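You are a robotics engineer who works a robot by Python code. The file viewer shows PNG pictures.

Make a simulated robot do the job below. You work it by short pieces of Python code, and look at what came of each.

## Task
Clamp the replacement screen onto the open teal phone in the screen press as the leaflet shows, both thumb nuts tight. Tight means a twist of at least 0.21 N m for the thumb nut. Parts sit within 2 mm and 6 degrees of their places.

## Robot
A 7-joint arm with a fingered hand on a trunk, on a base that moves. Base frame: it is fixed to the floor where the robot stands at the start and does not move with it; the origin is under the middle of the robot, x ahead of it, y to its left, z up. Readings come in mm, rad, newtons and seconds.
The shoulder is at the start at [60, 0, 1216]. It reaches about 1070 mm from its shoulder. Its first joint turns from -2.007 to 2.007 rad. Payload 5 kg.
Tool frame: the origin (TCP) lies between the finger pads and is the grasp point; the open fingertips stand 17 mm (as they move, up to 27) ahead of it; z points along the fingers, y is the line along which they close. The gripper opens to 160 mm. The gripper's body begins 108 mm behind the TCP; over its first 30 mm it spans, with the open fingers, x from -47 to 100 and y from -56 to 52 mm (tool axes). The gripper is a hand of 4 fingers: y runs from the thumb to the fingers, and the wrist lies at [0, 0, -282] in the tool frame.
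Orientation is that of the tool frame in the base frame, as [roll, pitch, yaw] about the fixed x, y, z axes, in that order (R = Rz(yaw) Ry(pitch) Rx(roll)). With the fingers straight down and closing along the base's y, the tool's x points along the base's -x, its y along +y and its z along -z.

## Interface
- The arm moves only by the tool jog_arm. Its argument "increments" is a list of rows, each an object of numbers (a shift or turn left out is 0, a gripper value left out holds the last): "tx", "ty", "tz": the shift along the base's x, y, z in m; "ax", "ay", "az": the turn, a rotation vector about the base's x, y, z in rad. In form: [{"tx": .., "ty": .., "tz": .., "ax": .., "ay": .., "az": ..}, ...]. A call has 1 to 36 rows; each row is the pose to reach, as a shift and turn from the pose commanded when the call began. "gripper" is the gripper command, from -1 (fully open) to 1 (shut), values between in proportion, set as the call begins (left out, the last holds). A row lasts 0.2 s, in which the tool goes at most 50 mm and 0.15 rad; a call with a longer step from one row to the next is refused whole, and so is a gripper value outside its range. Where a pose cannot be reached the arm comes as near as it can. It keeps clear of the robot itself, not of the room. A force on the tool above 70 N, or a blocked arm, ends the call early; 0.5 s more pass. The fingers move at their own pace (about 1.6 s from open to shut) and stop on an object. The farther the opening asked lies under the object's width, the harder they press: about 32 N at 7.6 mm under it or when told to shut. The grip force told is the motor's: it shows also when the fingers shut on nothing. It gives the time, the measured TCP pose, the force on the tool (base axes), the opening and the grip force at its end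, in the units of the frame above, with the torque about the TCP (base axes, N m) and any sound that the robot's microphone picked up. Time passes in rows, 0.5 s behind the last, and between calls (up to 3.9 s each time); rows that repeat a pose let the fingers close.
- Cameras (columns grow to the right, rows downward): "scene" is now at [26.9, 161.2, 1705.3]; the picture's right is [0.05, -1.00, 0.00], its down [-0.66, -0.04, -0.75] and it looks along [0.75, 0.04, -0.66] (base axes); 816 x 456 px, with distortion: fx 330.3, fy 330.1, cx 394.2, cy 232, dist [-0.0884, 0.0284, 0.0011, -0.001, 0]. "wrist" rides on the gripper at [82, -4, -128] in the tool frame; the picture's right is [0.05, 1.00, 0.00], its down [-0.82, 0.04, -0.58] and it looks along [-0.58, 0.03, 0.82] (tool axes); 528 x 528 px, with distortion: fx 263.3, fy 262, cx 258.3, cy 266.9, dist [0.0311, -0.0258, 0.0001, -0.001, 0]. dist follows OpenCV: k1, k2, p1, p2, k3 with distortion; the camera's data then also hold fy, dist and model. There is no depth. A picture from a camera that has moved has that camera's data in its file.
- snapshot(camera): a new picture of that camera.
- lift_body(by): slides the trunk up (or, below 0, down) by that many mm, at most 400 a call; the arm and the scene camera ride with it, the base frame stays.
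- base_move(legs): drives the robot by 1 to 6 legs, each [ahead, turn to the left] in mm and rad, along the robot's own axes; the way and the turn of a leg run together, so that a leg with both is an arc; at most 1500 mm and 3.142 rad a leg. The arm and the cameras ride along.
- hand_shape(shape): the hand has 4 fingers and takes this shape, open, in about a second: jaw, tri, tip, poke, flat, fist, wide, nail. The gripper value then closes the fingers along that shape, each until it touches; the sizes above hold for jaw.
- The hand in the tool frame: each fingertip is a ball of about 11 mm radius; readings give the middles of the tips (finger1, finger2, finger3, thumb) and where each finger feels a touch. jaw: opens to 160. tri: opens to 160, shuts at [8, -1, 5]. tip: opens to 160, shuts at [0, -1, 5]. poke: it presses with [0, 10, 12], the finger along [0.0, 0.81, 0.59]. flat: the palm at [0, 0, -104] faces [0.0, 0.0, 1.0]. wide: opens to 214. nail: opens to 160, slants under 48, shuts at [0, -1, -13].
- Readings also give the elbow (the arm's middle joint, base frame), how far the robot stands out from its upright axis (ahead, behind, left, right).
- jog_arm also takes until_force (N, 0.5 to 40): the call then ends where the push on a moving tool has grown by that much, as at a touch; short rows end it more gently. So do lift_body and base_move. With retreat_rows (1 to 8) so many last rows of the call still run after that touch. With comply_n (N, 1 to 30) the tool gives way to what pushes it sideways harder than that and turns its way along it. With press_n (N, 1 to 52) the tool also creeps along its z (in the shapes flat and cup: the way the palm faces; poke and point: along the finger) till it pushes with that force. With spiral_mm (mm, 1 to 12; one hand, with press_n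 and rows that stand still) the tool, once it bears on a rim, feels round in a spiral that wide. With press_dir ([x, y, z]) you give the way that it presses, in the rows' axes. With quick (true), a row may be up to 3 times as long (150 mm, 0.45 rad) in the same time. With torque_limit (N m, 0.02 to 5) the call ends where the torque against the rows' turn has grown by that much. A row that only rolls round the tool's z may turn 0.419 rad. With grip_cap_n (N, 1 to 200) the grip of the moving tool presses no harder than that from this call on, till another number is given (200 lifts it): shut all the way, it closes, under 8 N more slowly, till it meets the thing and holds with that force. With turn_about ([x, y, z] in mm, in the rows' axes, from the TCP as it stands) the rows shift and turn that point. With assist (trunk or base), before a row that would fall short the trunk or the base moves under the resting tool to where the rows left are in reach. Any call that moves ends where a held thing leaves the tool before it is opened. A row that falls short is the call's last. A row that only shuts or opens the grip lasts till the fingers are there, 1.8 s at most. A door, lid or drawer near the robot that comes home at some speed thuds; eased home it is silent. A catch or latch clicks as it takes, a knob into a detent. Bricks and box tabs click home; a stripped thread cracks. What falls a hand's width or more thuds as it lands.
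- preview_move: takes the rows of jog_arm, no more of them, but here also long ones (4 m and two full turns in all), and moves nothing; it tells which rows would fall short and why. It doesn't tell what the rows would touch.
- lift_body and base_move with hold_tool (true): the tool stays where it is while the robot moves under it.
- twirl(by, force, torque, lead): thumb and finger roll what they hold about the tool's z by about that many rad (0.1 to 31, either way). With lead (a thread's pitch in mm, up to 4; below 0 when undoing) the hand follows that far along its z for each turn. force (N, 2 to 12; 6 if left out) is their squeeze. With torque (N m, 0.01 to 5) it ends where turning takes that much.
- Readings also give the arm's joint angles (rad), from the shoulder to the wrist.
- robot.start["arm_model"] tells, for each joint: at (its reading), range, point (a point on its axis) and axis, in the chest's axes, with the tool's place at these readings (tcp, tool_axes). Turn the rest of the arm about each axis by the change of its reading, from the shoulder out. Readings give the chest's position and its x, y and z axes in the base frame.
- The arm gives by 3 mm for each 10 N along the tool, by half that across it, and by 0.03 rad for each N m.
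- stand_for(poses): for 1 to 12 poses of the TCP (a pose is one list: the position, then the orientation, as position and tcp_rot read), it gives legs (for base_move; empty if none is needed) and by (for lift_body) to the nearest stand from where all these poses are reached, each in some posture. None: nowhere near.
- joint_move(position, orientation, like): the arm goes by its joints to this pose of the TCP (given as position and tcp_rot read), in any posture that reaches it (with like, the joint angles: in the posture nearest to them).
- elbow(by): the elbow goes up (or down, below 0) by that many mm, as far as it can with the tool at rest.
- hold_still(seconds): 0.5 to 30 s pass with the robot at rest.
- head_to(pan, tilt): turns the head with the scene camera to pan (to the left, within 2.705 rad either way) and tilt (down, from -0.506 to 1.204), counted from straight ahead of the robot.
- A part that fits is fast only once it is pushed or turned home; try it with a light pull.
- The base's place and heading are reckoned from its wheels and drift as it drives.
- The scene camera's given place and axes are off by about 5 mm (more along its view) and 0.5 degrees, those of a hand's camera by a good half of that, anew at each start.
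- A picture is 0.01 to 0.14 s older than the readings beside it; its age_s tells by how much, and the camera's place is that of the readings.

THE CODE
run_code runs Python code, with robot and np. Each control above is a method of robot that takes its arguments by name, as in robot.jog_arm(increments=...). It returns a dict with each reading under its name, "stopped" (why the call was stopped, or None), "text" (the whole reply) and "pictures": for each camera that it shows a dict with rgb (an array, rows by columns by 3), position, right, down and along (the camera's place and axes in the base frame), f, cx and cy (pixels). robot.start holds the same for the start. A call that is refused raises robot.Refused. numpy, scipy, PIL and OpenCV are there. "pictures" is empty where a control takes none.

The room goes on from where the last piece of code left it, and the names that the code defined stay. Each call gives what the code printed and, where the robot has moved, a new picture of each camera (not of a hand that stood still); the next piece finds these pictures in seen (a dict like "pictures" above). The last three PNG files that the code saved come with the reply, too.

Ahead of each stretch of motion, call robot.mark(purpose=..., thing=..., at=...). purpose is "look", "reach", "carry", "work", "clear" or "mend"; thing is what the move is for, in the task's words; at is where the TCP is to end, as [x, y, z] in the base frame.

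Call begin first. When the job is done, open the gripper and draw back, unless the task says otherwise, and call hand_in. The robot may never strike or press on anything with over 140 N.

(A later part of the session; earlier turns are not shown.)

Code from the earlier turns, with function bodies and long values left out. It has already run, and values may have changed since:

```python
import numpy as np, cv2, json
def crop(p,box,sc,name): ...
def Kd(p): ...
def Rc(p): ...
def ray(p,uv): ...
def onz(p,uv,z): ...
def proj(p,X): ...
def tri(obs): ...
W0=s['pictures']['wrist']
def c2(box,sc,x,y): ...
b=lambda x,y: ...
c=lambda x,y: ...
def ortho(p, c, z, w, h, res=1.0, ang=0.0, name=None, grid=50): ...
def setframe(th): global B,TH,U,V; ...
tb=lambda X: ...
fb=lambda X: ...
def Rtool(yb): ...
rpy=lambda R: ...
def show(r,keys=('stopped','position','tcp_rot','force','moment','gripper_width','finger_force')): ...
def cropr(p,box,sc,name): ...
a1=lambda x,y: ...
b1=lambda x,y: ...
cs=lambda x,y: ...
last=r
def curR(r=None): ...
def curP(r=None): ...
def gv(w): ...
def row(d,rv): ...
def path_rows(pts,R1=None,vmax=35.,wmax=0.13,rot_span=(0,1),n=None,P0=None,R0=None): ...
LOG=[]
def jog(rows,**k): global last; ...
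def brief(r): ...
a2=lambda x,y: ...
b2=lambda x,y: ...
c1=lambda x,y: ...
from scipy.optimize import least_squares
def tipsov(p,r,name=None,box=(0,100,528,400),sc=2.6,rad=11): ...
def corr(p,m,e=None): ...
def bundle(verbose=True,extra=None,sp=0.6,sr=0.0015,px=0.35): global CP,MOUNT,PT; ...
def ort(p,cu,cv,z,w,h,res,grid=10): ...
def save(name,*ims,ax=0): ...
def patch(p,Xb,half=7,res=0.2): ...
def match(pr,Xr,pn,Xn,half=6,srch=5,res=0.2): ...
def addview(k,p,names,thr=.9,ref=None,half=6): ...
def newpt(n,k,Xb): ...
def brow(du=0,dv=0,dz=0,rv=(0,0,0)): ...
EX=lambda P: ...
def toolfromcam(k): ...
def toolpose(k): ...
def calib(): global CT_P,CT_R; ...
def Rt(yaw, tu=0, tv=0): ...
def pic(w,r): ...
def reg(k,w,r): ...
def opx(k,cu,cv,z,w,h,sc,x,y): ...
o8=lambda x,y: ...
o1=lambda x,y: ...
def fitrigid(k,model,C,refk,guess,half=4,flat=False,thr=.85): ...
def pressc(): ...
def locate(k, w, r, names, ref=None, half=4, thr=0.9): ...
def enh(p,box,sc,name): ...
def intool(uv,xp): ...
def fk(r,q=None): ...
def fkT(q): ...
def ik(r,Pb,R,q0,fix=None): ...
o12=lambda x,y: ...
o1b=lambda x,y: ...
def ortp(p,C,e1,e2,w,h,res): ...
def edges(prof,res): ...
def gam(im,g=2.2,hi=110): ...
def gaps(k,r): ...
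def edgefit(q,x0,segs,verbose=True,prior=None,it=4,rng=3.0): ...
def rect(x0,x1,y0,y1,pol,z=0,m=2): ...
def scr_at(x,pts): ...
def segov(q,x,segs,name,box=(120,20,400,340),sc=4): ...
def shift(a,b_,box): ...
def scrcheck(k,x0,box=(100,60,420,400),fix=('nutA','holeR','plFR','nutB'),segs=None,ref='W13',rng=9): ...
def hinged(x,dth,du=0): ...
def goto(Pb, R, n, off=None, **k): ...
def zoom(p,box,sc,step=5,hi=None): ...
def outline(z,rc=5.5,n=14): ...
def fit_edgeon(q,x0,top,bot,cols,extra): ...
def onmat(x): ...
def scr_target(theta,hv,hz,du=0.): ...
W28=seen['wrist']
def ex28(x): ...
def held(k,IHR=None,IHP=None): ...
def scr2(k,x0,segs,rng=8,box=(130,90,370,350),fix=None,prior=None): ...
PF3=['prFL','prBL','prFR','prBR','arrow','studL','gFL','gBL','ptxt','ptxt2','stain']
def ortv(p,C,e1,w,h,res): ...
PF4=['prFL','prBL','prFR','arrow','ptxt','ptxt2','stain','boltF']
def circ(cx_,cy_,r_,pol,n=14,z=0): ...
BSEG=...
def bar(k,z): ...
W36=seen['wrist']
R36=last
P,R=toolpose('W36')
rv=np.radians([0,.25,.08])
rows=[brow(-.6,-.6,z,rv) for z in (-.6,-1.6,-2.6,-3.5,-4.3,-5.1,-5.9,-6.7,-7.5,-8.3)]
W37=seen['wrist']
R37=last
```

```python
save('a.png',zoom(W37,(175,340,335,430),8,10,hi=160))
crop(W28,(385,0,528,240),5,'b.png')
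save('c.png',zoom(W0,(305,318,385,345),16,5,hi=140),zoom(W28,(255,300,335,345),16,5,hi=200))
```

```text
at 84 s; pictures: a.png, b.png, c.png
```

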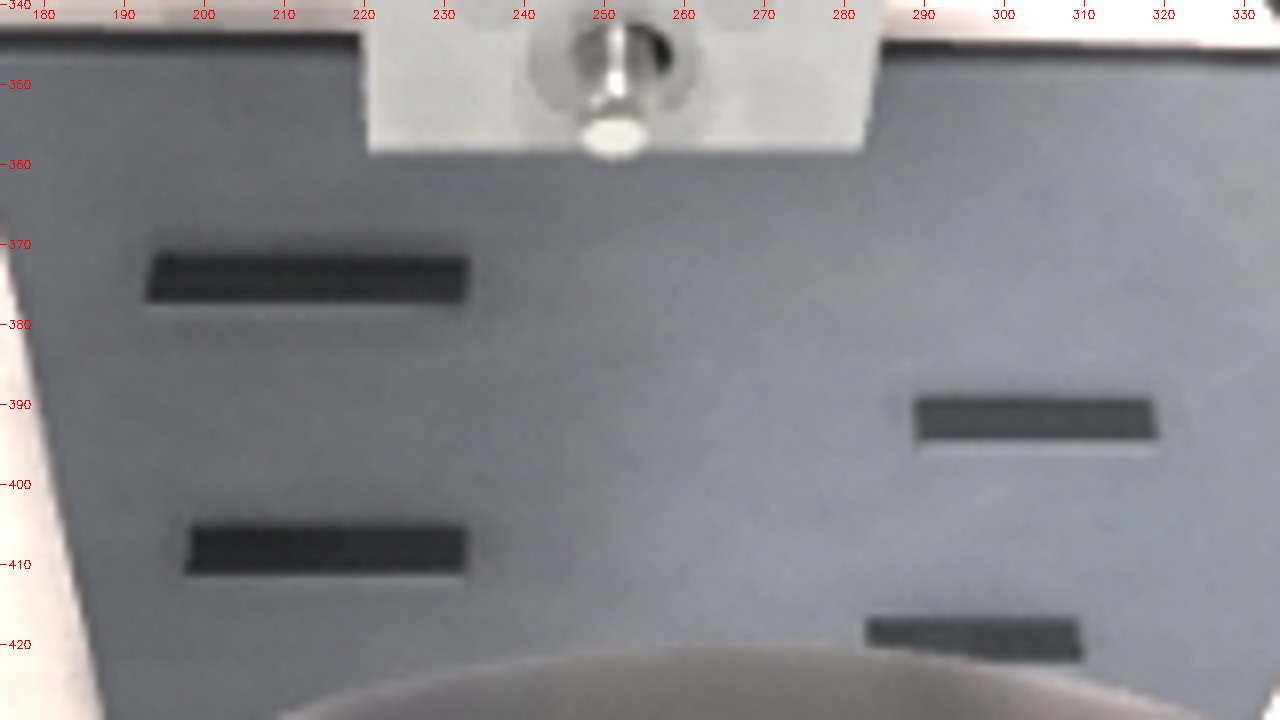

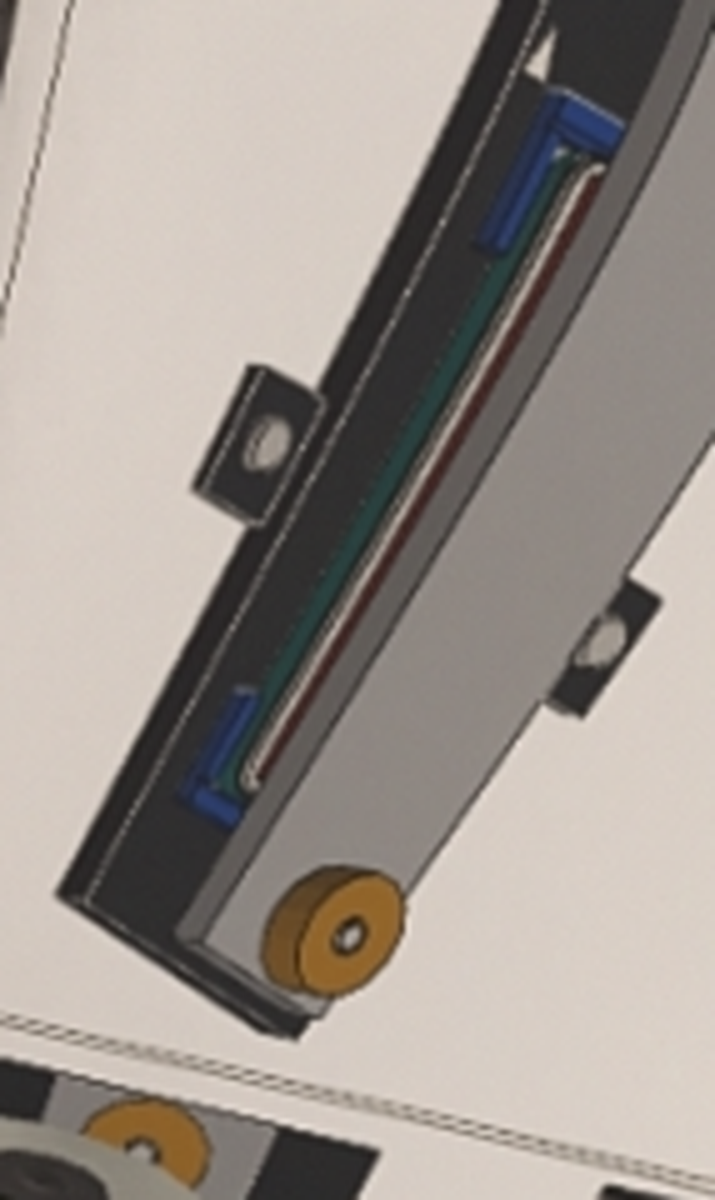

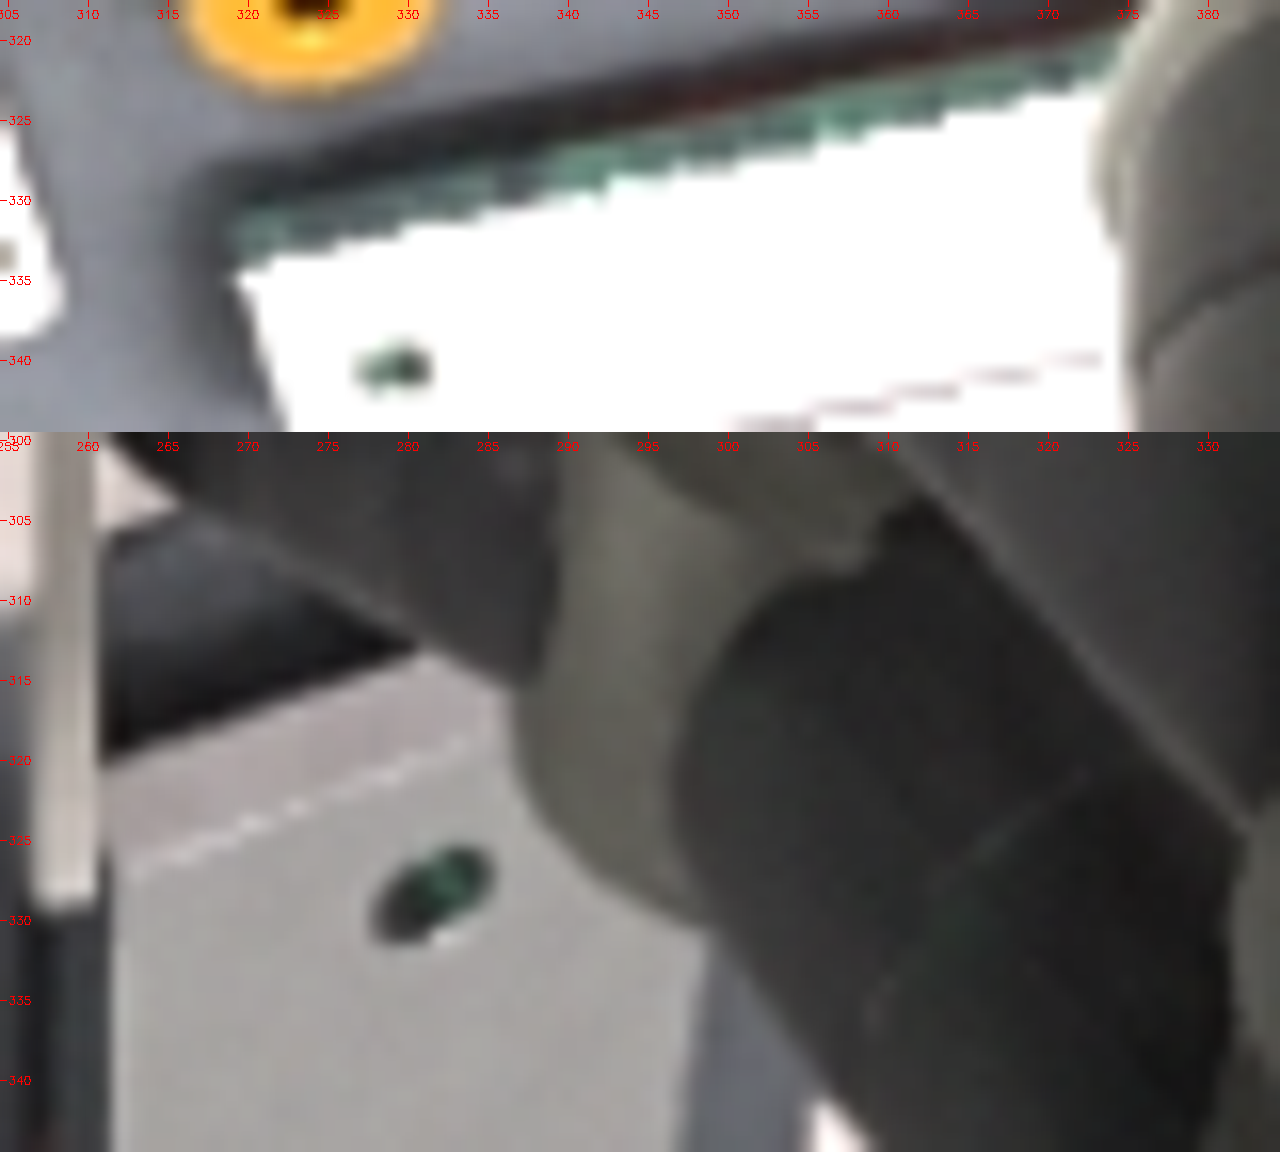

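```python
w=robot.snapshot(camera='wrist'); s=robot.snapshot(camera='scene')
print(w.keys())
print(w['text'][:1500])
from PIL import Image
W=w['pictures']['wrist']; S=s['pictures']['scene']
Image.fromarray(W['rgb']).resize((1056,1056),Image.LANCZOS).save('w.png')
Image.fromarray(S['rgb']).resize((1632,912),Image.LANCZOS).save('s.png')
import inspect
print(list(CP.keys()))
print({k:np.round(v,1).tolist() for k,v in PT.items()})
```

```text
dict_keys(['stopped', 'text', 'taken', 'pictures'])
taken
['W0', 'W1', 'W2', 'W3', 'W4', 'W6', 'W7', 'W8', 'W9', 'W11', 'W12', 'W13', 'W28', 'W27', 'W29', 'W30', 'W31', 'W32', 'W33', 'W34', 'W35', 'W36', 'W37']
{'nutA': [375.1, 680.7, 820.2], 'nutB': [456.5, 775.4, 820.1], 'holeL': [210.8, 747.9, 824.0], 'matFL': [188.2, 609.1, 804.4], 'matBL': [190.2, 802.7, 804.3], 'matFR': [489.4, 606.1, 804.4], 'matBR': [491.9, 800.7, 804.3], 'cam': [215.1, 664.8, 818.2], 'sh1': [230.9, 626.1, 819.2], 'sh2': [209.0, 656.3, 819.2], 'd_nr': [466.7, 630.2, 818.5], 'd_nl': [418.4, 631.9, 818.1], 'd_fr': [470.1, 729.3, 809.1], 'd_fl': [422.1, 731.0, 808.3], 'plFR': [392.6, 721.8, 824.0], 'plFL': [195.5, 722.6, 823.9], 'plBL': [195.7, 772.3, 824.0], 'rod': [381.8, 627.4, 811.9], 'stain': [166.2, 616.9, 800.4], 'studR': [146.5, 684.6, 846.1], 'prFR': [161.4, 639.1, 809.8], 'prBR': [161.5, 729.5, 809.7], 'holeR': [378.8, 746.4, 823.9], 'bt1': [235.9, 667.6, 818.0], 'bt2': [235.9, 627.7, 818.0], 'bt3': [303.6, 666.9, 818.0], 'bt4': [303.4, 627.3, 818.0], 'ad1': [210.1, 673.8, 818.3], 'ad2': [210.0, 622.1, 818.3], 'ad3': [318.2, 672.8, 818.3], 'ad4': [317.7, 621.1, 818.3], 'txt': [270.6, 654.0, 818.0], 'prFL': [-36.7, 640.6, 809.7], 'prBL': [-36.4, 731.2, 809.8], 'arrow': [-9.2, 644.5, 809.9], 'studL': [-21.1, 685.6, 846.2], 'boltF': [62.2, 627.1, 807.0], 'gFL':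 [-5.7, 650.0, 815.0], 'gBL': [-5.3, 721.0, 815.1], 'ptxt': [20.0, 644.7, 809.8], 'ptxt2': [5.0, 644.7, 809.8], 'ear': [446.3, 737.0, 807.9], 'scam': [461.4, 736.7, 808.0], 'p_cam': [14.1, 702.5, 816.0], 'p_ad2': [9.0, 659.8, 816.4], 'p_sh1': [30.0, 663.6, 816.3], 'p_sh2': [8.2, 694.1, 815.8], 'p_bt2': [34.6, 665.4, 816.7]}
at 84 s; pictures: w.png, s.png
```

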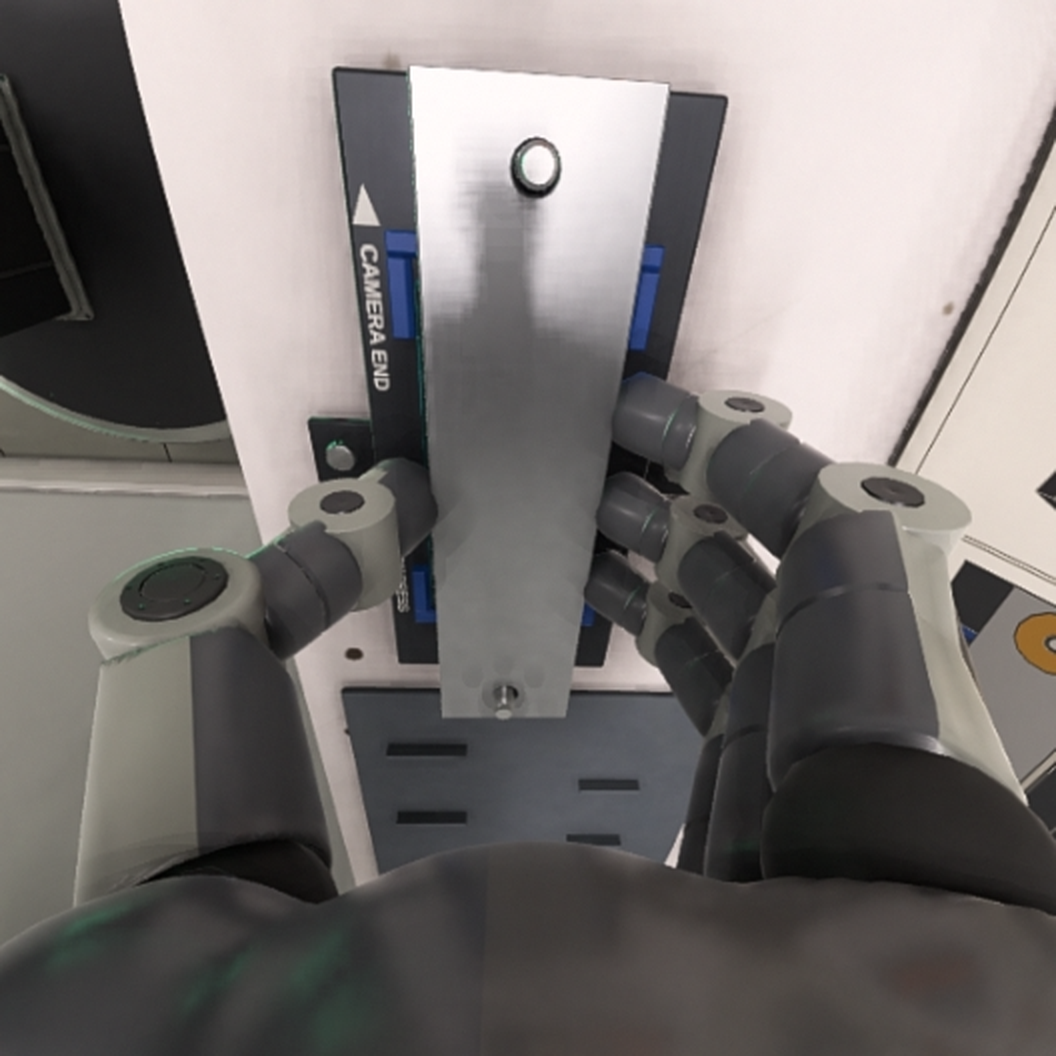

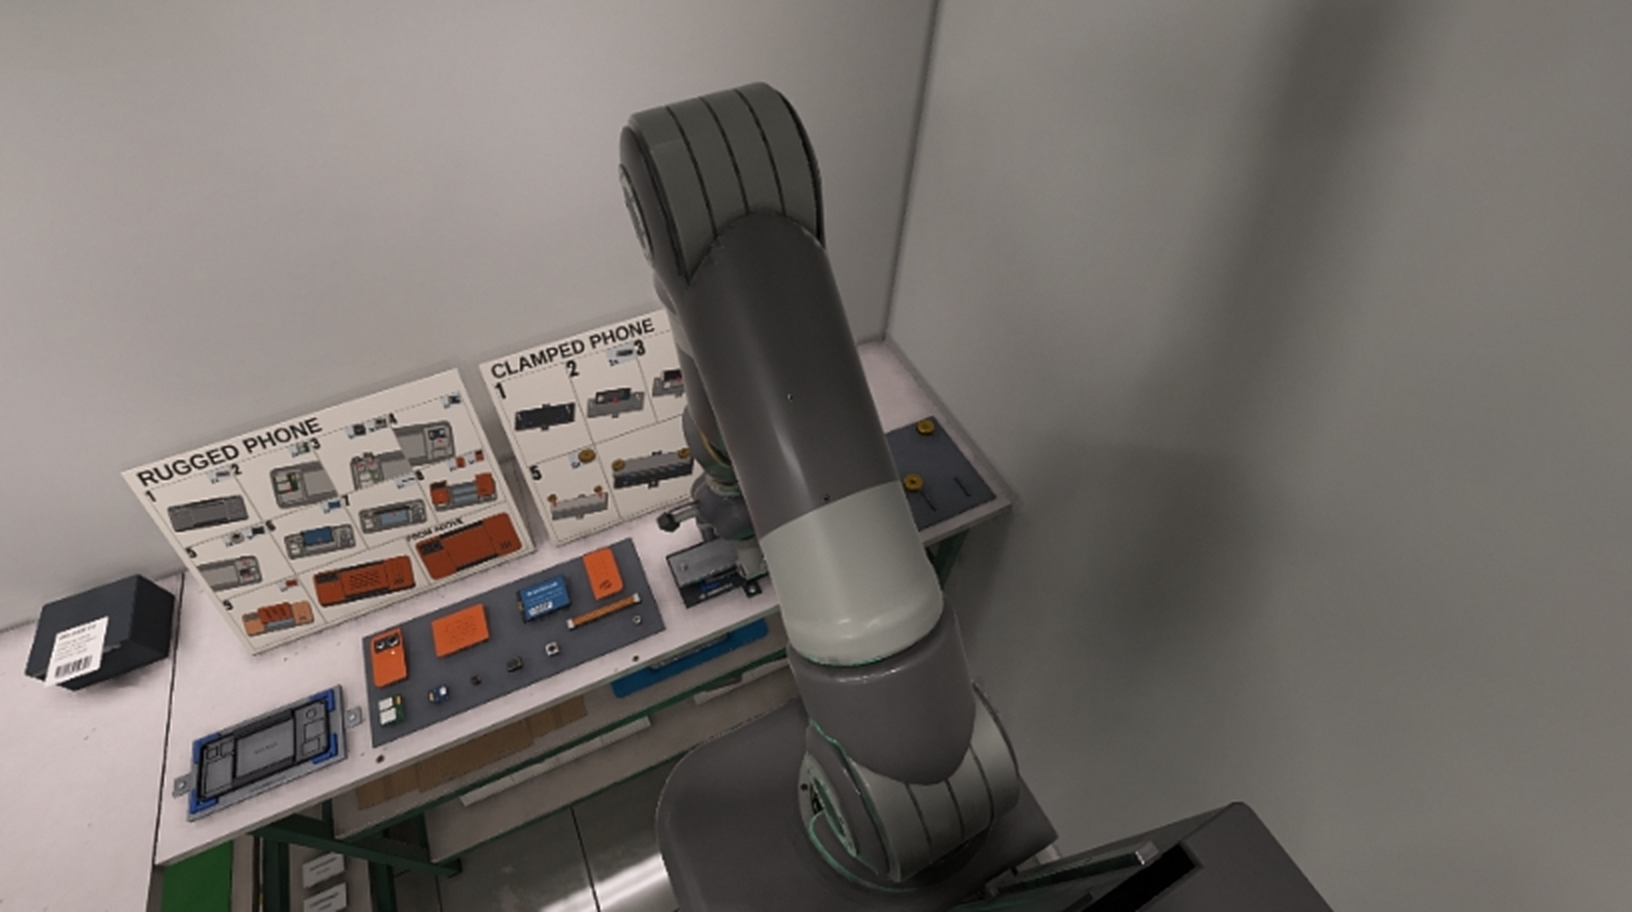

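```python
P=tb(curP())
robot.mark(purpose='clear',thing='clamp bar',at=list(map(float,fb(P+[0,0,2]))))
jog([brow(0,0,0.5),brow(0,0,1),brow(0,0,2)],gripper=gv(68))
print(PF4,PF3)
```

```text
t 85.4 stop None | pos [ 62.7 685.1 838.8] yaw 89.72 tilt(u,v) -0.22 1.58 | F [ 0.35  0.07 -0.1 ] M [-0.03 -0.01  0.01] | w 67.5 f 0.0
    {'fingertips': [[29.8, 44.1, 5.9], [0.1, 44.3, 6.2], [-29.6, 44.3, 5.8], [-0.1, -46.2, 4.0]], 'joint angles': [-0.031, 0.679, -0.11, 2.217, 0.262, 0.269, -0.428], "joints allow a turn about the tool's z of": [4.538, -3.84]}
['prFL', 'prBL', 'prFR', 'arrow', 'ptxt', 'ptxt2', 'stain', 'boltF'] ['prFL', 'prBL', 'prFR', 'prBR', 'arrow', 'studL', 'gFL', 'gBL', 'ptxt', 'ptxt2', 'stain']
at 85 s; pictures: scene, wrist
```

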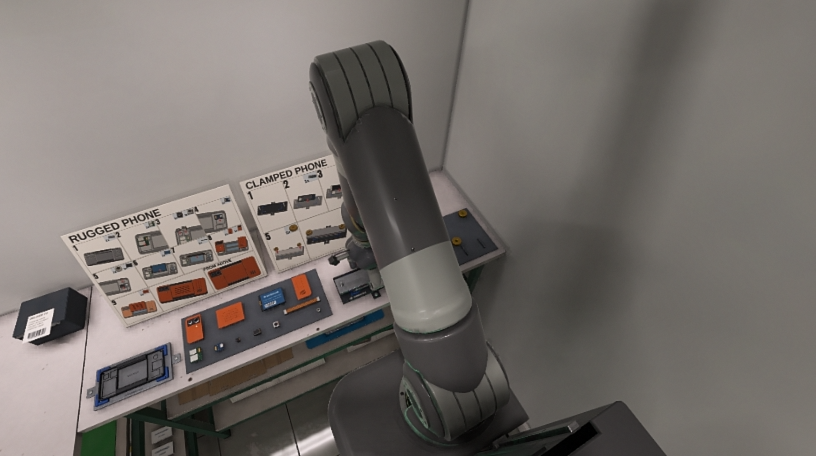

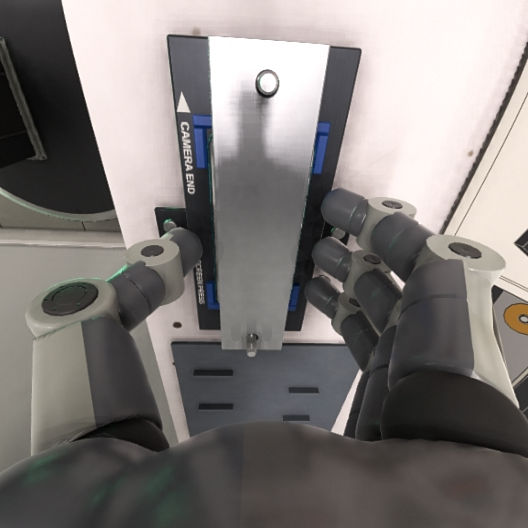

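```python
locate('W38',seen['wrist'],last,PF4,'W9')
x=edgefit(CP['W38'],np.r_[62.8,685.3,831,0,0,-.008],BSEG,it=5,rng=3,prior=lambda x:[x[3]/.01,x[4]/.02])
print(scr_at(x,[[-84,0,0],[84,0,0]]).round(2))
segov(CP['W38'],x,BSEG,'a.png',(170,20,370,370),3.6)
save('b.png',zoom(CP['W38'],(215,310,295,370),12))
```

```text
W38 ['prFL', 'prBL', 'prFR', 'arrow', 'ptxt', 'ptxt2', 'stain'] shift [0.23 0.5  1.01] rms 0.11 TCP [ 62.81 685.67 840.08] read [ 62.7 685.1 838.8]
n 153 med px 0.18 centre [ 63.77 685.69 829.01] x axis [0.9999, -0.0101, 0.0063] y axis [0.0101, 0.9999, -0.0073]
[[-20.23 686.54 828.48]
 [147.76 684.85 829.54]]
at 85 s; pictures: a.png, b.png
```

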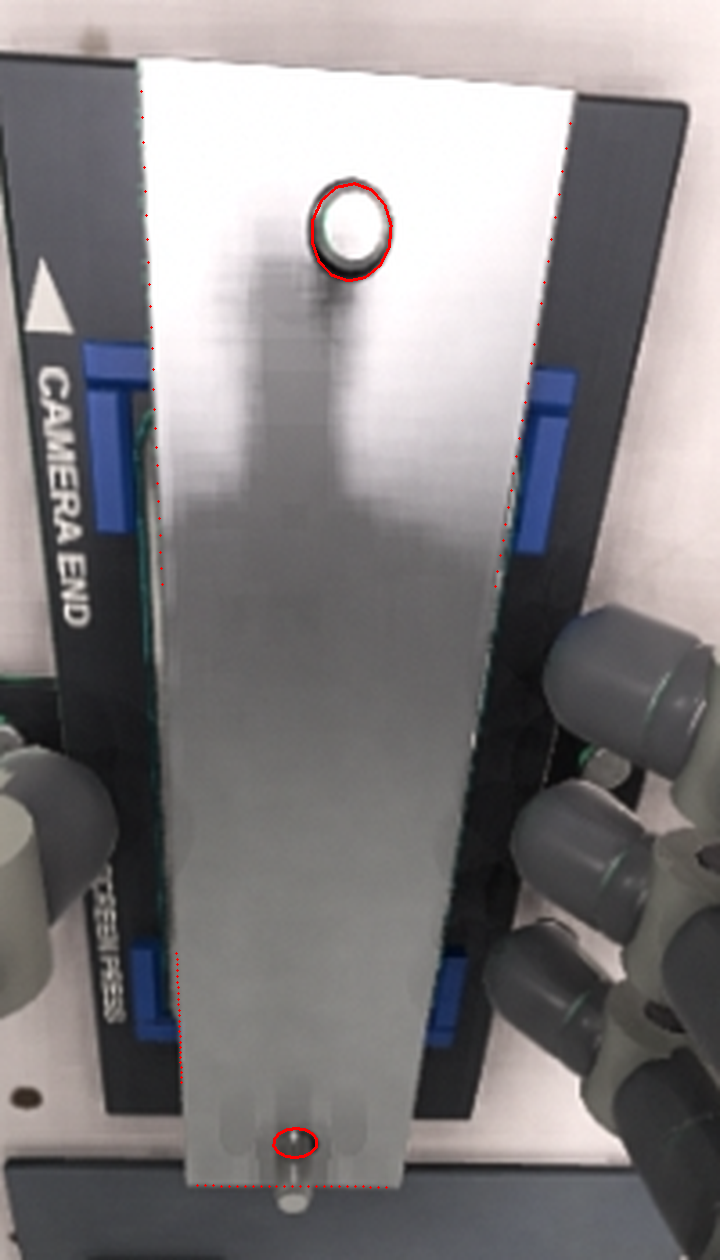

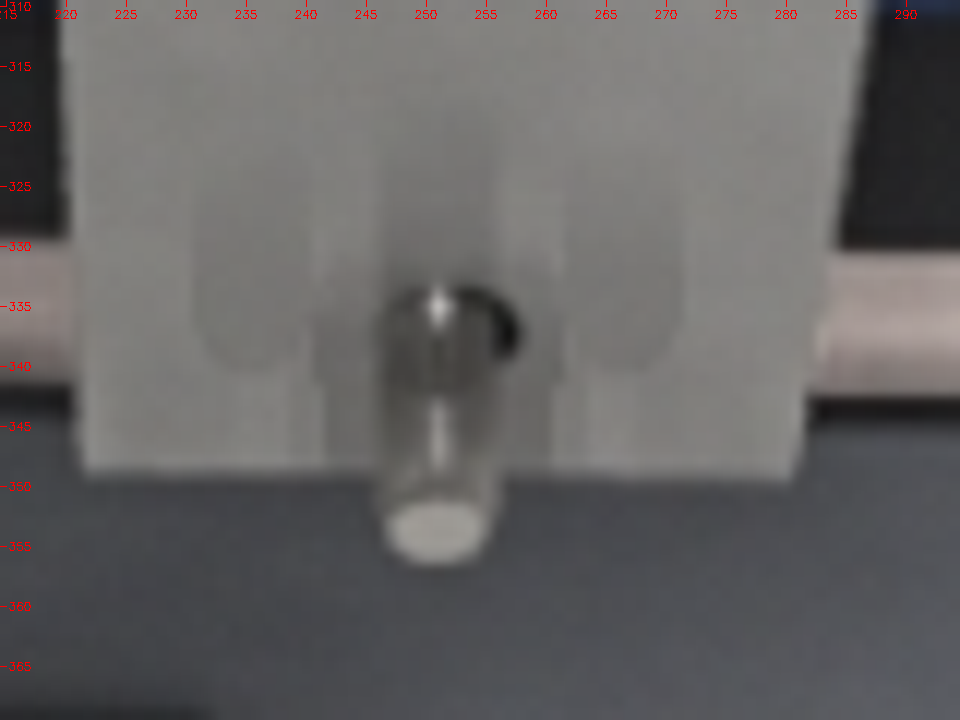

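```python
ims=[]
for k in CP:
    q=CP[k]
    for n in ('nutA','nutB'):
        X=PT[n]-[0,0,7];uv=proj(q,fb(X))[0];d=np.linalg.norm(fb(X)-q['position'])
        if 20<uv[0]<508 and 20<uv[1]<508 and (fb(X)-q['position'])@q['along']>0:
            el=np.degrees(np.arcsin((q['position'][2]-X[2])/d))
            print(k,n,uv.round(),round(d),round(el))
            hw=int(263*24/d)+4
            im=Image.fromarray(q['rgb']).crop((int(uv[0])-hw,int(uv[1])-hw,int(uv[0])+hw,int(uv[1])+hw)).resize((260,260),Image.BICUBIC)
            im=np.array(im);cv2.putText(im,f'{k} {n} {el:.0f}',(4,14),0,.5,(255,0,0),1);ims.append(im)
while len(ims)%6: ims.append(np.zeros_like(ims[0]))
Image.fromarray(np.concatenate([np.concatenate(ims[i:i+6],1) for i in range(0,len(ims),6)],0)).save('a.png')
```

```text
W0 nutA [323. 315.] 531 43
W0 nutB [295. 352.] 611 36
W1 nutA [170. 132.] 380 71
W1 nutB [121. 202.] 434 56
W2 nutA [274. 282.] 317 51
W2 nutB [337. 330.] 392 39
W3 nutA [287. 339.] 259 39
W3 nutB [363. 389.] 349 28
W4 nutA [288. 358.] 244 35
W4 nutB [369. 408.] 337 25
W6 nutA [292. 347.] 251 37
W6 nutB [370. 398.] 344 26
W7 nutA [294. 356.] 246 35
W7 nutB [372. 403.] 341 24
W8 nutA [243. 422.] 433 24
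W8 nutB [301. 445.] 518 20
W9 nutA [243. 448.] 425 20
W9 nutB [305. 469.] 512 17
W11 nutA [243. 417.] 438 25
W11 nutB [301. 441.] 522 21
W12 nutA [199. 176.] 202 71
W13 nutA [158. 189.] 184 64
W28 nutA [231. 413.] 438 24
W28 nutB [285. 411.] 529 19
W27 nutA [103. 255.] 177 60
W27 nutB [235.  57.] 164 69
W29 nutA [236. 421.] 435 23
W29 nutB [290. 417.] 527 18
W30 nutA [236. 423.] 432 22
W30 nutB [291. 419.] 524 18
W31 nutA [236. 424.] 433 22
W31 nutB [291. 419.] 525 18
W32 nutA [238. 426.] 432 22
W32 nutB [292. 421.] 524 18
W33 nutA [245. 415.] 439 25
W33 nutB [302. 440.] 522 21
W34 nutA [172. 330.] 228 39
W34 nutB [282. 386.] 288 30
W35 nutA [247. 419.] 437 25
W35 nutB [305. 443.] 521 21
W36 nutA [243. 441.] 426 21
W36 nutB [304. 464.] 511 18
W37 nutA [243. 441.] 426 21
W37 nutB [304. 464.] 512 18
W38 nutA [243. 439.] 427 22
W38 nutB [304. 462.] 512 18
at 85 s; pictures: none, as the robot has not moved
```

```python
import os;print(os.getcwd(),len(ims))
sel=[('W4','nutA'),('W7','nutA'),('W12','nutA'),('W13','nutA'),('W27','nutA'),('W27','nutB'),('W34','nutA'),('W34','nutB'),('W4','nutB')]
ims=[]
for k,n in sel:
    q=CP[k];X=PT[n]-[0,0,7];uv=proj(q,fb(X))[0];d=np.linalg.norm(fb(X)-q['position'])
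    hw=int(263*24/d)+4
    im=np.array(Image.fromarray(q['rgb']).crop((int(uv[0])-hw,int(uv[1])-hw,int(uv[0])+hw,int(uv[1])+hw)).resize((380,380),Image.BICUBIC))
    cv2.putText(im,f'{k} {n}',(4,14),0,.5,(255,0,0),1);ims.append(im)
save('c.png',*[np.concatenate(ims[i:i+3],1) for i in range(0,9,3)])
```

```text
/workdir/runs/start0 48
at 85 s; pictures: c.png
```

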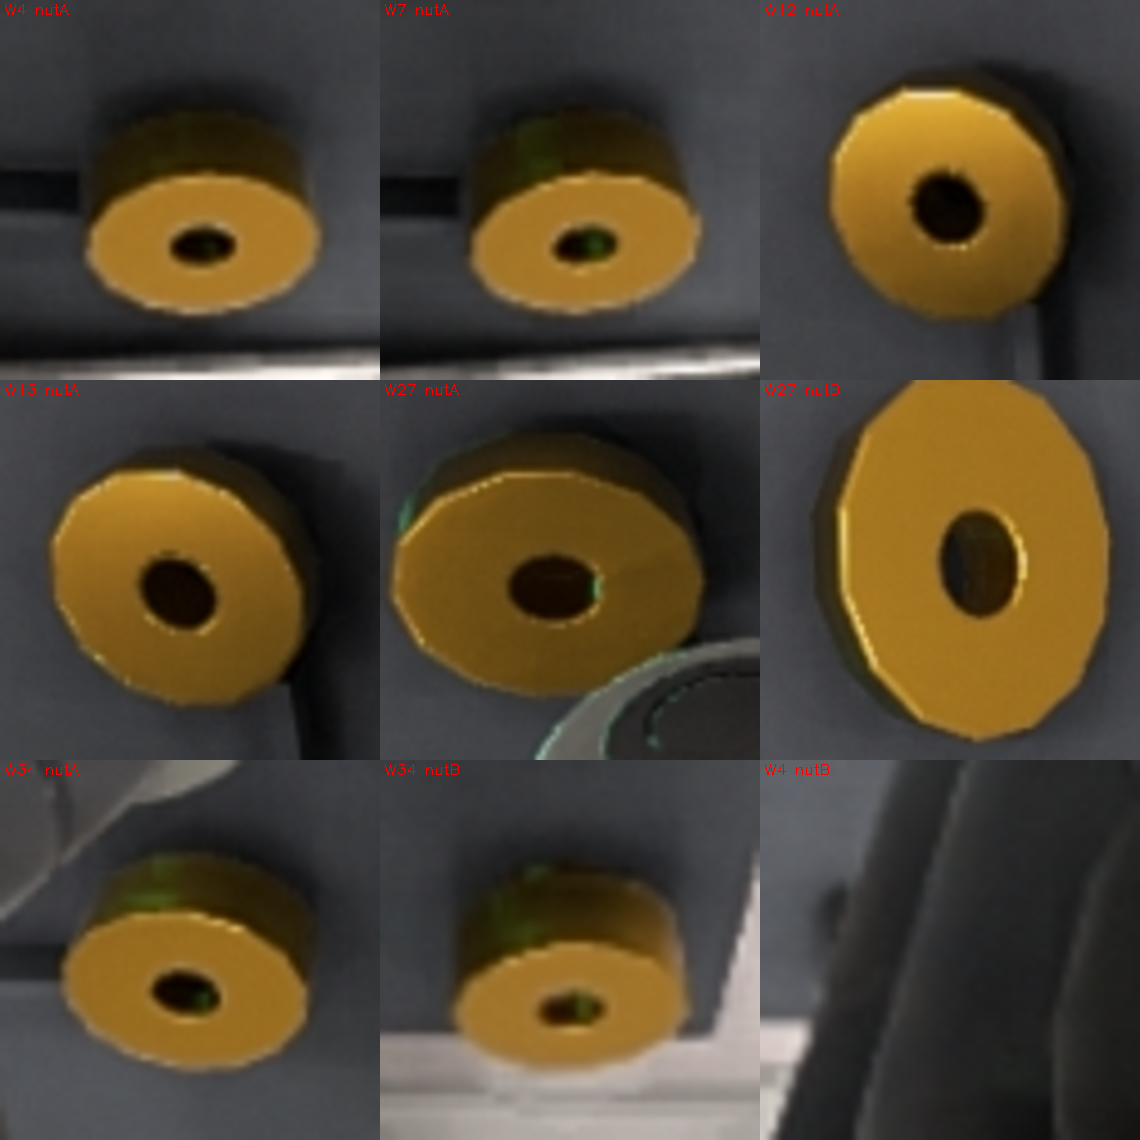

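```python
seen_=set()
for r in LOG:
    key=(r['shape'],round(r['gripper_width']/4))
    if key in seen_: continue
    seen_.add(key);print(r['time_s'],r['shape'],r['gripper_width'],r['finger_force'],r['fingertips'])
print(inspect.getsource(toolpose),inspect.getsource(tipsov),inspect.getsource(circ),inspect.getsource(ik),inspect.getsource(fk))
print(robot.start['text'][:3000])
```

```text
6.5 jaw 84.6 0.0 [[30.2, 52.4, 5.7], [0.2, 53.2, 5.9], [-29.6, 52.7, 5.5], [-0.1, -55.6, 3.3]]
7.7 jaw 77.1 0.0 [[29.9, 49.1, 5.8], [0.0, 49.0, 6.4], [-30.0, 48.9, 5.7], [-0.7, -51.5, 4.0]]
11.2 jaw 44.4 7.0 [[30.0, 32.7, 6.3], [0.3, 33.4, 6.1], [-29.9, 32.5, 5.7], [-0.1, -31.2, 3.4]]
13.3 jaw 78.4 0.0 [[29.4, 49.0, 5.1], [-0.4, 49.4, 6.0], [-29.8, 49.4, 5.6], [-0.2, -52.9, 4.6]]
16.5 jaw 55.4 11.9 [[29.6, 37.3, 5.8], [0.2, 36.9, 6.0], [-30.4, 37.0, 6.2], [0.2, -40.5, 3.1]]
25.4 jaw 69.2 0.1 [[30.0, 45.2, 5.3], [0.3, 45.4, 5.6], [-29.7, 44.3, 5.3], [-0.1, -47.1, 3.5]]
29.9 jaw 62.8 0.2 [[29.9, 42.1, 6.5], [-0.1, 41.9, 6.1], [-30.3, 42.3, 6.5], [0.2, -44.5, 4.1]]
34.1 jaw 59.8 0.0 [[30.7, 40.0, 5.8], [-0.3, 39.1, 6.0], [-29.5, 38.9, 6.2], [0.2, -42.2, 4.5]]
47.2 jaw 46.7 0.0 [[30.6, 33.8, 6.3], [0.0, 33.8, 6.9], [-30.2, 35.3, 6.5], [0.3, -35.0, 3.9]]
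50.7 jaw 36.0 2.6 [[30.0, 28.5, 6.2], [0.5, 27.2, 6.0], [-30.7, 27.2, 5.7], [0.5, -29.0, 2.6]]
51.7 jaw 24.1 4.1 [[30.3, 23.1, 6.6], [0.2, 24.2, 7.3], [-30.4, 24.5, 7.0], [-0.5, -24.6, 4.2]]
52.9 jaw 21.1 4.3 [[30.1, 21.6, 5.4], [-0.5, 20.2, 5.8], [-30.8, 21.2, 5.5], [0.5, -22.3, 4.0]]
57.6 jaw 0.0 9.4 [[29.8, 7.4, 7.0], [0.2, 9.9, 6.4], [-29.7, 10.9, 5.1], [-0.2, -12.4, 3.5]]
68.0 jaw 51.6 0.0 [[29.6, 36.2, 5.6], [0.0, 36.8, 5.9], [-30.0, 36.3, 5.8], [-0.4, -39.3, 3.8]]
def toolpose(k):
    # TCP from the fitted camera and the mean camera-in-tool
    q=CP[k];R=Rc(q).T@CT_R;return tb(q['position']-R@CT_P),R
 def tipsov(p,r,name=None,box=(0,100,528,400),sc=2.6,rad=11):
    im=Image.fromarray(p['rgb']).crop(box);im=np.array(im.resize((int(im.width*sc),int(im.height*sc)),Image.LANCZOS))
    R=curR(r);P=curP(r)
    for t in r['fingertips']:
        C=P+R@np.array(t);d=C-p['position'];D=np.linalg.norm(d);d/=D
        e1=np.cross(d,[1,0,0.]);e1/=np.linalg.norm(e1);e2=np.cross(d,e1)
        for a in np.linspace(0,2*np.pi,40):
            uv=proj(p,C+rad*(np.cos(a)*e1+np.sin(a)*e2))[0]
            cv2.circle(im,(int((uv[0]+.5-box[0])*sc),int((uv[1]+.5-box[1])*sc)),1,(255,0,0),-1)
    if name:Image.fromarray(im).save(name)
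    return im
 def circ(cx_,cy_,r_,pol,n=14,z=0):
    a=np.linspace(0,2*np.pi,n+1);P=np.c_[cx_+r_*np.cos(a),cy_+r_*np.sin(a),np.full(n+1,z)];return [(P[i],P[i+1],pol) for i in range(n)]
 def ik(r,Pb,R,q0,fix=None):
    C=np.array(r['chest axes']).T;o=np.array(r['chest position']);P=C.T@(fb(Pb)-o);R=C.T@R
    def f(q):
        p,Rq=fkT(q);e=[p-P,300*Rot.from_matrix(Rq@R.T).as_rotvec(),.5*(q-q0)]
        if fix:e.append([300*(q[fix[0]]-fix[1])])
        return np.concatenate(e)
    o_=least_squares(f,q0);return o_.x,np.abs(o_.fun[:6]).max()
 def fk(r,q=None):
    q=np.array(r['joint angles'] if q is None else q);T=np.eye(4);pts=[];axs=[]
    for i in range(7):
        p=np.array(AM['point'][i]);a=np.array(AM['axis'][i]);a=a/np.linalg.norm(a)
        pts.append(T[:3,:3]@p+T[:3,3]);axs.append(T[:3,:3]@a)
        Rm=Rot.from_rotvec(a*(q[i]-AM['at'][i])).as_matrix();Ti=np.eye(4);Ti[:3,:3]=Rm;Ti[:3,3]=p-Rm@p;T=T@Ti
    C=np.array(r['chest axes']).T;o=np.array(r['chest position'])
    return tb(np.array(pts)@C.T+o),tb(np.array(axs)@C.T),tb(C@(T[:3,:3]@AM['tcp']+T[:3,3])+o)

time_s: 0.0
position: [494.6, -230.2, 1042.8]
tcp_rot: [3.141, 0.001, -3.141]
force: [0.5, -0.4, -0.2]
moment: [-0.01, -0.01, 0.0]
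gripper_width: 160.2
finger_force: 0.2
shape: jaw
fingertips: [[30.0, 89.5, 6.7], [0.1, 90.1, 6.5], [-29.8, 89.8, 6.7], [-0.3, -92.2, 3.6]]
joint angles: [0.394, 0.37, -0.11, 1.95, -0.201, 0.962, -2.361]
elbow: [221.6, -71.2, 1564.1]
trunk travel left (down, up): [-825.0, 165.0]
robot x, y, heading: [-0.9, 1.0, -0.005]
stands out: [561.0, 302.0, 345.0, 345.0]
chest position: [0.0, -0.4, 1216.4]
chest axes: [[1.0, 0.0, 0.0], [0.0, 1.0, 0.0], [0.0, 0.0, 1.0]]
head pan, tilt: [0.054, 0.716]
at 85 s; pictures: none, as the robot has not moved
```

```python
R1=Rt(68,0,0)
tgt=np.array([375.1,680.7,868.])
rows=path_rows([[63,685,900],[330,682,905],tgt],R1,vmax=42,rot_span=(.25,1))
pv=robot.preview_move(increments=rows);print(len(rows),pv['text'][:300])
robot.mark(purpose='reach',thing='thumb nut',at=list(map(float,fb([375.1,680.7,823]))))
jog(rows)
last=robot.hand_shape(shape='tip');LOG.append(last);brief(last)
```

```text
12 every row is in reach
fingertips at the last pose, as now bent (base frame): [[816.0, -56.0, 863.0], [816.0, -86.0, 863.0], [816.0, -116.0, 863.0], [726.0, -87.0, 865.0]]
t 88.4 stop None | pos [374.41 681.66 869.7 ] yaw 68.01 tilt(u,v) -0.50 0.61 | F [-0.8 -0.1 -0.5] M [-0.01  0.02  0.02] | w 67.4 f 0.0
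    {'fingertips': [[29.8, 44.1, 5.9], [0.1, 44.3, 6.2], [-29.6, 44.3, 5.8], [-0.1, -46.2, 4.0]], 'joint angles': [0.513, 0.773, -0.229, 1.845, 0.159, 0.648, -0.731], "joints allow a turn about the tool's z of": [4.712, -3.142]}
t 89.3 stop None | pos [374.36 681.79 869.7 ] yaw 68.12 tilt(u,v) -0.39 0.56 | F [-1.06 -0.21 -0.1 ] M [-0.01 -0.02  0.01] | w 158.6 f 0.0
    {'fingertips': [[30.2, 122.0, -12.4], [0.3, 88.7, 6.0], [-30.1, 120.5, -10.9], [-0.3, -89.6, 5.1]], 'joint angles': [0.513, 0.773, -0.229, 1.845, 0.159, 0.648, -0.731]}
at 89 s; pictures: scene, wrist
```

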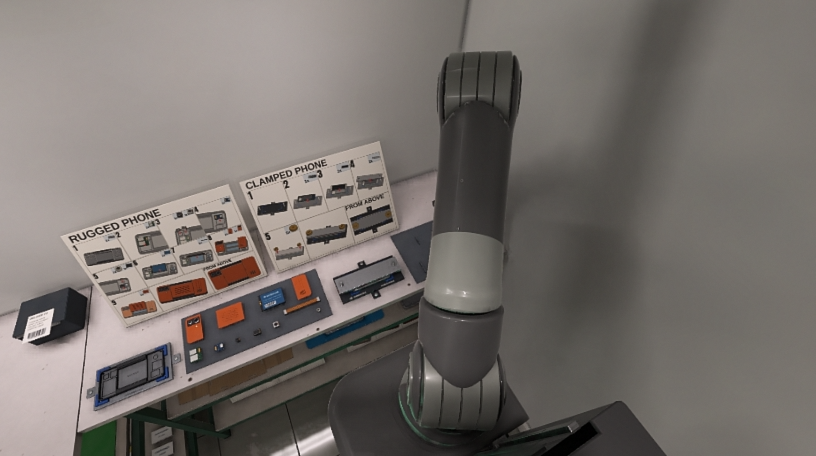

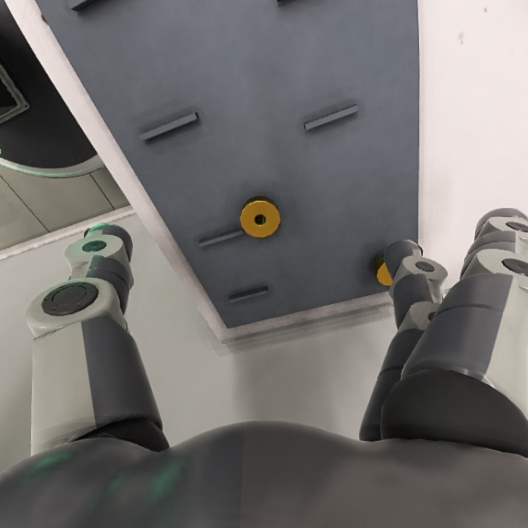

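```python
locate('W39',seen['wrist'],last,['matFR','matBR'],None)
def nutedge(q,c,r0,rng=2.0,pol=-1,n=96,R=np.eye(3)):
    # edge points (pixels) of a circle about c (bench), from the yellow of the picture
    rgb=q['rgb'].astype('f4');G=rgb[...,0]*.7+rgb[...,1]*.3-rgb[...,2]*.6
    a=np.linspace(0,2*np.pi,n,endpoint=False);tt=np.arange(-rng,rng+.001,.05);out=[]
    for a_ in a:
        d=R@np.array([np.cos(a_),np.sin(a_),0]);uv=proj(q,fb(c+(r0+tt)[:,None]*d)).astype('f4')
        pr=cv2.remap(G,uv[None,:,0],uv[None,:,1],cv2.INTER_CUBIC)[0];g=cv2.GaussianBlur((np.gradient(pr)*pol)[None],(0,0),4,sigmaY=.01)[0];j=g.argmax()
        out.append([a_,r0+tt[j],g[j],*uv[j],1<j<len(tt)-2])
    return np.array(out)
def nutxy(q,c,r0=15,pol=-1,rng=2.):
    c=np.array(c,float)
    for _ in range(4):
        E=nutedge(q,c,r0,rng,pol);E=E[(E[:,5]>0)&(E[:,2]>.5*np.median(E[:,2]))]
        o=least_squares(lambda x:(x[0]*np.cos(E[:,0])+x[1]*np.sin(E[:,0])+x[2]-E[:,1])/.15,[0,0,r0],loss='cauchy');c[:2]+=o.x[:2];r0=o.x[2]
    return c,r0,E
for k,n in [('W12','nutA'),('W13','nutA'),('W27','nutA'),('W34','nutA'),('W39','nutA'),('W27','nutB'),('W34','nutB')]:
    c,r_,E=nutxy(CP[k],PT[n]);c2,r2,_=nutxy(CP[k],c,4.2,1,1.5)
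    amp={m:np.mean((E[:,1]-r_)*np.exp(1j*m*E[:,0]))*2 for m in (12,14,16,18,20)}
    print(k,n,c.round(2),round(r_,2),c2.round(2),round(r2,2),{m:(round(abs(v),2),round(np.degrees(np.angle(v))/m,1)) for m,v in amp.items()})
save('a.png',ort(CP['W39'],380,675,820.2,80,80,.1))
```

```text
W39 ['matFR'] shift [-0.41 -0.54 -0.15] rms 0.07 TCP [373.73 681.26 869.79] read [374.36 681.79 869.7 ]
W12 nutA [375.07 680.95 820.16] 14.37 [375.12 681.15 820.16] 4.36 {12: (np.float64(0.03), np.float64(11.4)), 14: (np.float64(0.15), np.float64(3.5)), 16: (np.float64(0.03), np.float64(7.8)), 18: (np.float64(0.03), np.float64(-5.9)), 20: (np.float64(0.03), np.float64(-6.2))}
W13 nutA [375.1  680.91 820.16] 14.53 [375.09 680.97 820.16] 4.26 {12: (np.float64(0.01), np.float64(7.8)), 14: (np.float64(0.13), np.float64(3.6)), 16: (np.float64(0.02), np.float64(7.9)), 18: (np.float64(0.02), np.float64(0.6)), 20: (np.float64(0.01), np.float64(-7.0))}
W27 nutA [373.59 683.41 820.16] 14.74 [373.54 683.48 820.16] 4.19 {12: (np.float64(0.04), np.float64(-4.0)), 14: (np.float64(0.15), np.float64(-9.2)), 16: (np.float64(0.02), np.float64(-2.7)), 18: (np.float64(0.02), np.float64(4.9)), 20: (np.float64(0.01), np.float64(1.0))}
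W34 nutA [373.66 681.75 820.16] 15.06 [373.59 681.88 820.16] 4.13 {12: (np.float64(0.01), np.float64(3.1)), 14: (np.float64(0.16), np.float64(-9.3)), 16: (np.float64(0.05), np.float64(9.3)), 18: (np.float64(0.04), np.float64(1.5)), 20: (np.float64(0.01), np.float64(-3.1))}
W39 nutA [373.32 683.06 820.16] 14.72 [373.25 683.21 820.16] 4.14 {12: (np.float64(0.02), np.float64(3.8)), 14: (np.float64(0.11), np.float64(-9.8)), 16: (np.float64(0.02), np.float64(-1.3)), 18: (np.float64(0.05), np.float64(-8.3)), 20: (np.float64(0.02), np.float64(-7.2))}
W27 nutB [456.79 775.86 820.15] 14.77 [456.76 775.88 820.15] 4.3 {12: (np.float64(0.01), np.float64(-6.5)), 14: (np.float64(0.14), np.float64(12.2)), 16: (np.float64(0.0), np.float64(10.4)), 18: (np.float64(0.01), np.float64(0.6)), 20: (np.float64(0.0), np.float64(4.1))}
W34 nutB [457.1  774.03 820.15] 14.88 [456.73 774.2  820.15] 3.9 {12: (np.float64(0.22), np.float64(4.2)), 14: (np.float64(0.08), np.float64(-7.3)), 16: (np.float64(0.08), np.float64(-8.8)), 18: (np.float64(0.13), np.float64(4.6)), 20: (np.float64(0.16), np.float64(0.2))}
at 89 s; pictures: a.png
```

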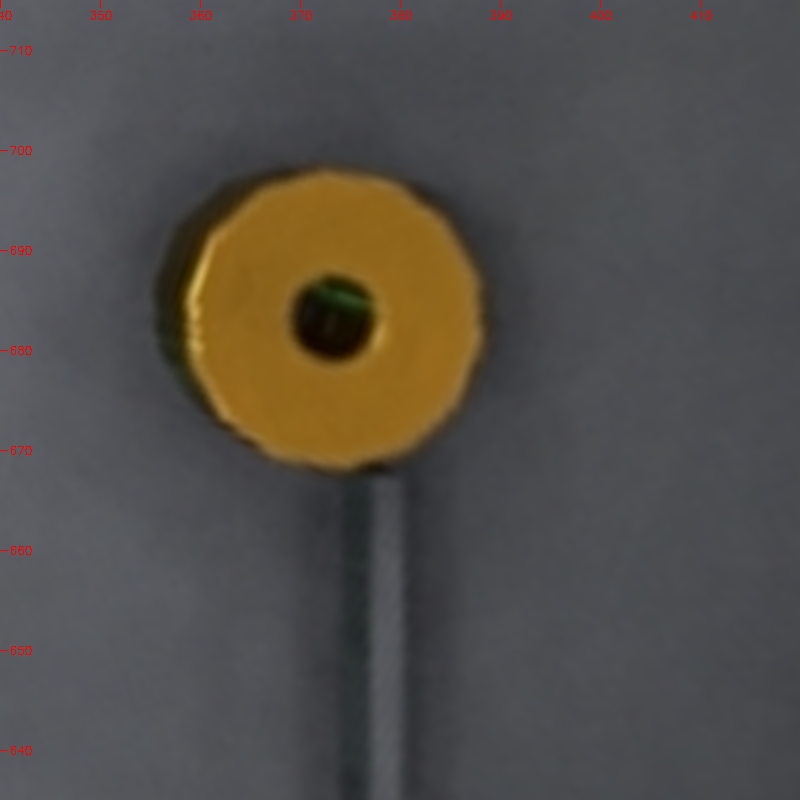

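```python
def Rl(yaw,lean=0,side=0):
    # lean: the fingers' direction leans toward the tool's +y (deg); side: toward tool x
    a=np.radians(yaw);return Rt(yaw,lean*np.cos(a)-side*np.sin(a),lean*np.sin(a)+side*np.cos(a))
PT['nutA']=np.array([373.4,683.2,820.2])
R1=Rl(80,1.2)
jog(path_rows([[373.9,684.4,831]],R1,n=7),gripper=gv(42))
```

```text
t 91.3 stop None | pos [375.16 683.73 830.6 ] yaw 79.99 tilt(u,v) 0.17 0.94 | F [-0.33  0.24  0.7 ] M [ 0.03 -0.02  0.01] | w 53.8 f 0.3
    {'fingertips': [[29.8, 124.6, -15.3], [0.2, 33.1, 6.2], [-30.0, 124.5, -15.4], [0.3, -45.1, 4.1]], 'joint angles': [0.572, 0.848, -0.152, 1.827, 0.131, 0.548, -0.869], "joints allow a turn about the tool's z of": [4.887, -2.967]}
at 91 s; pictures: scene, wrist
```

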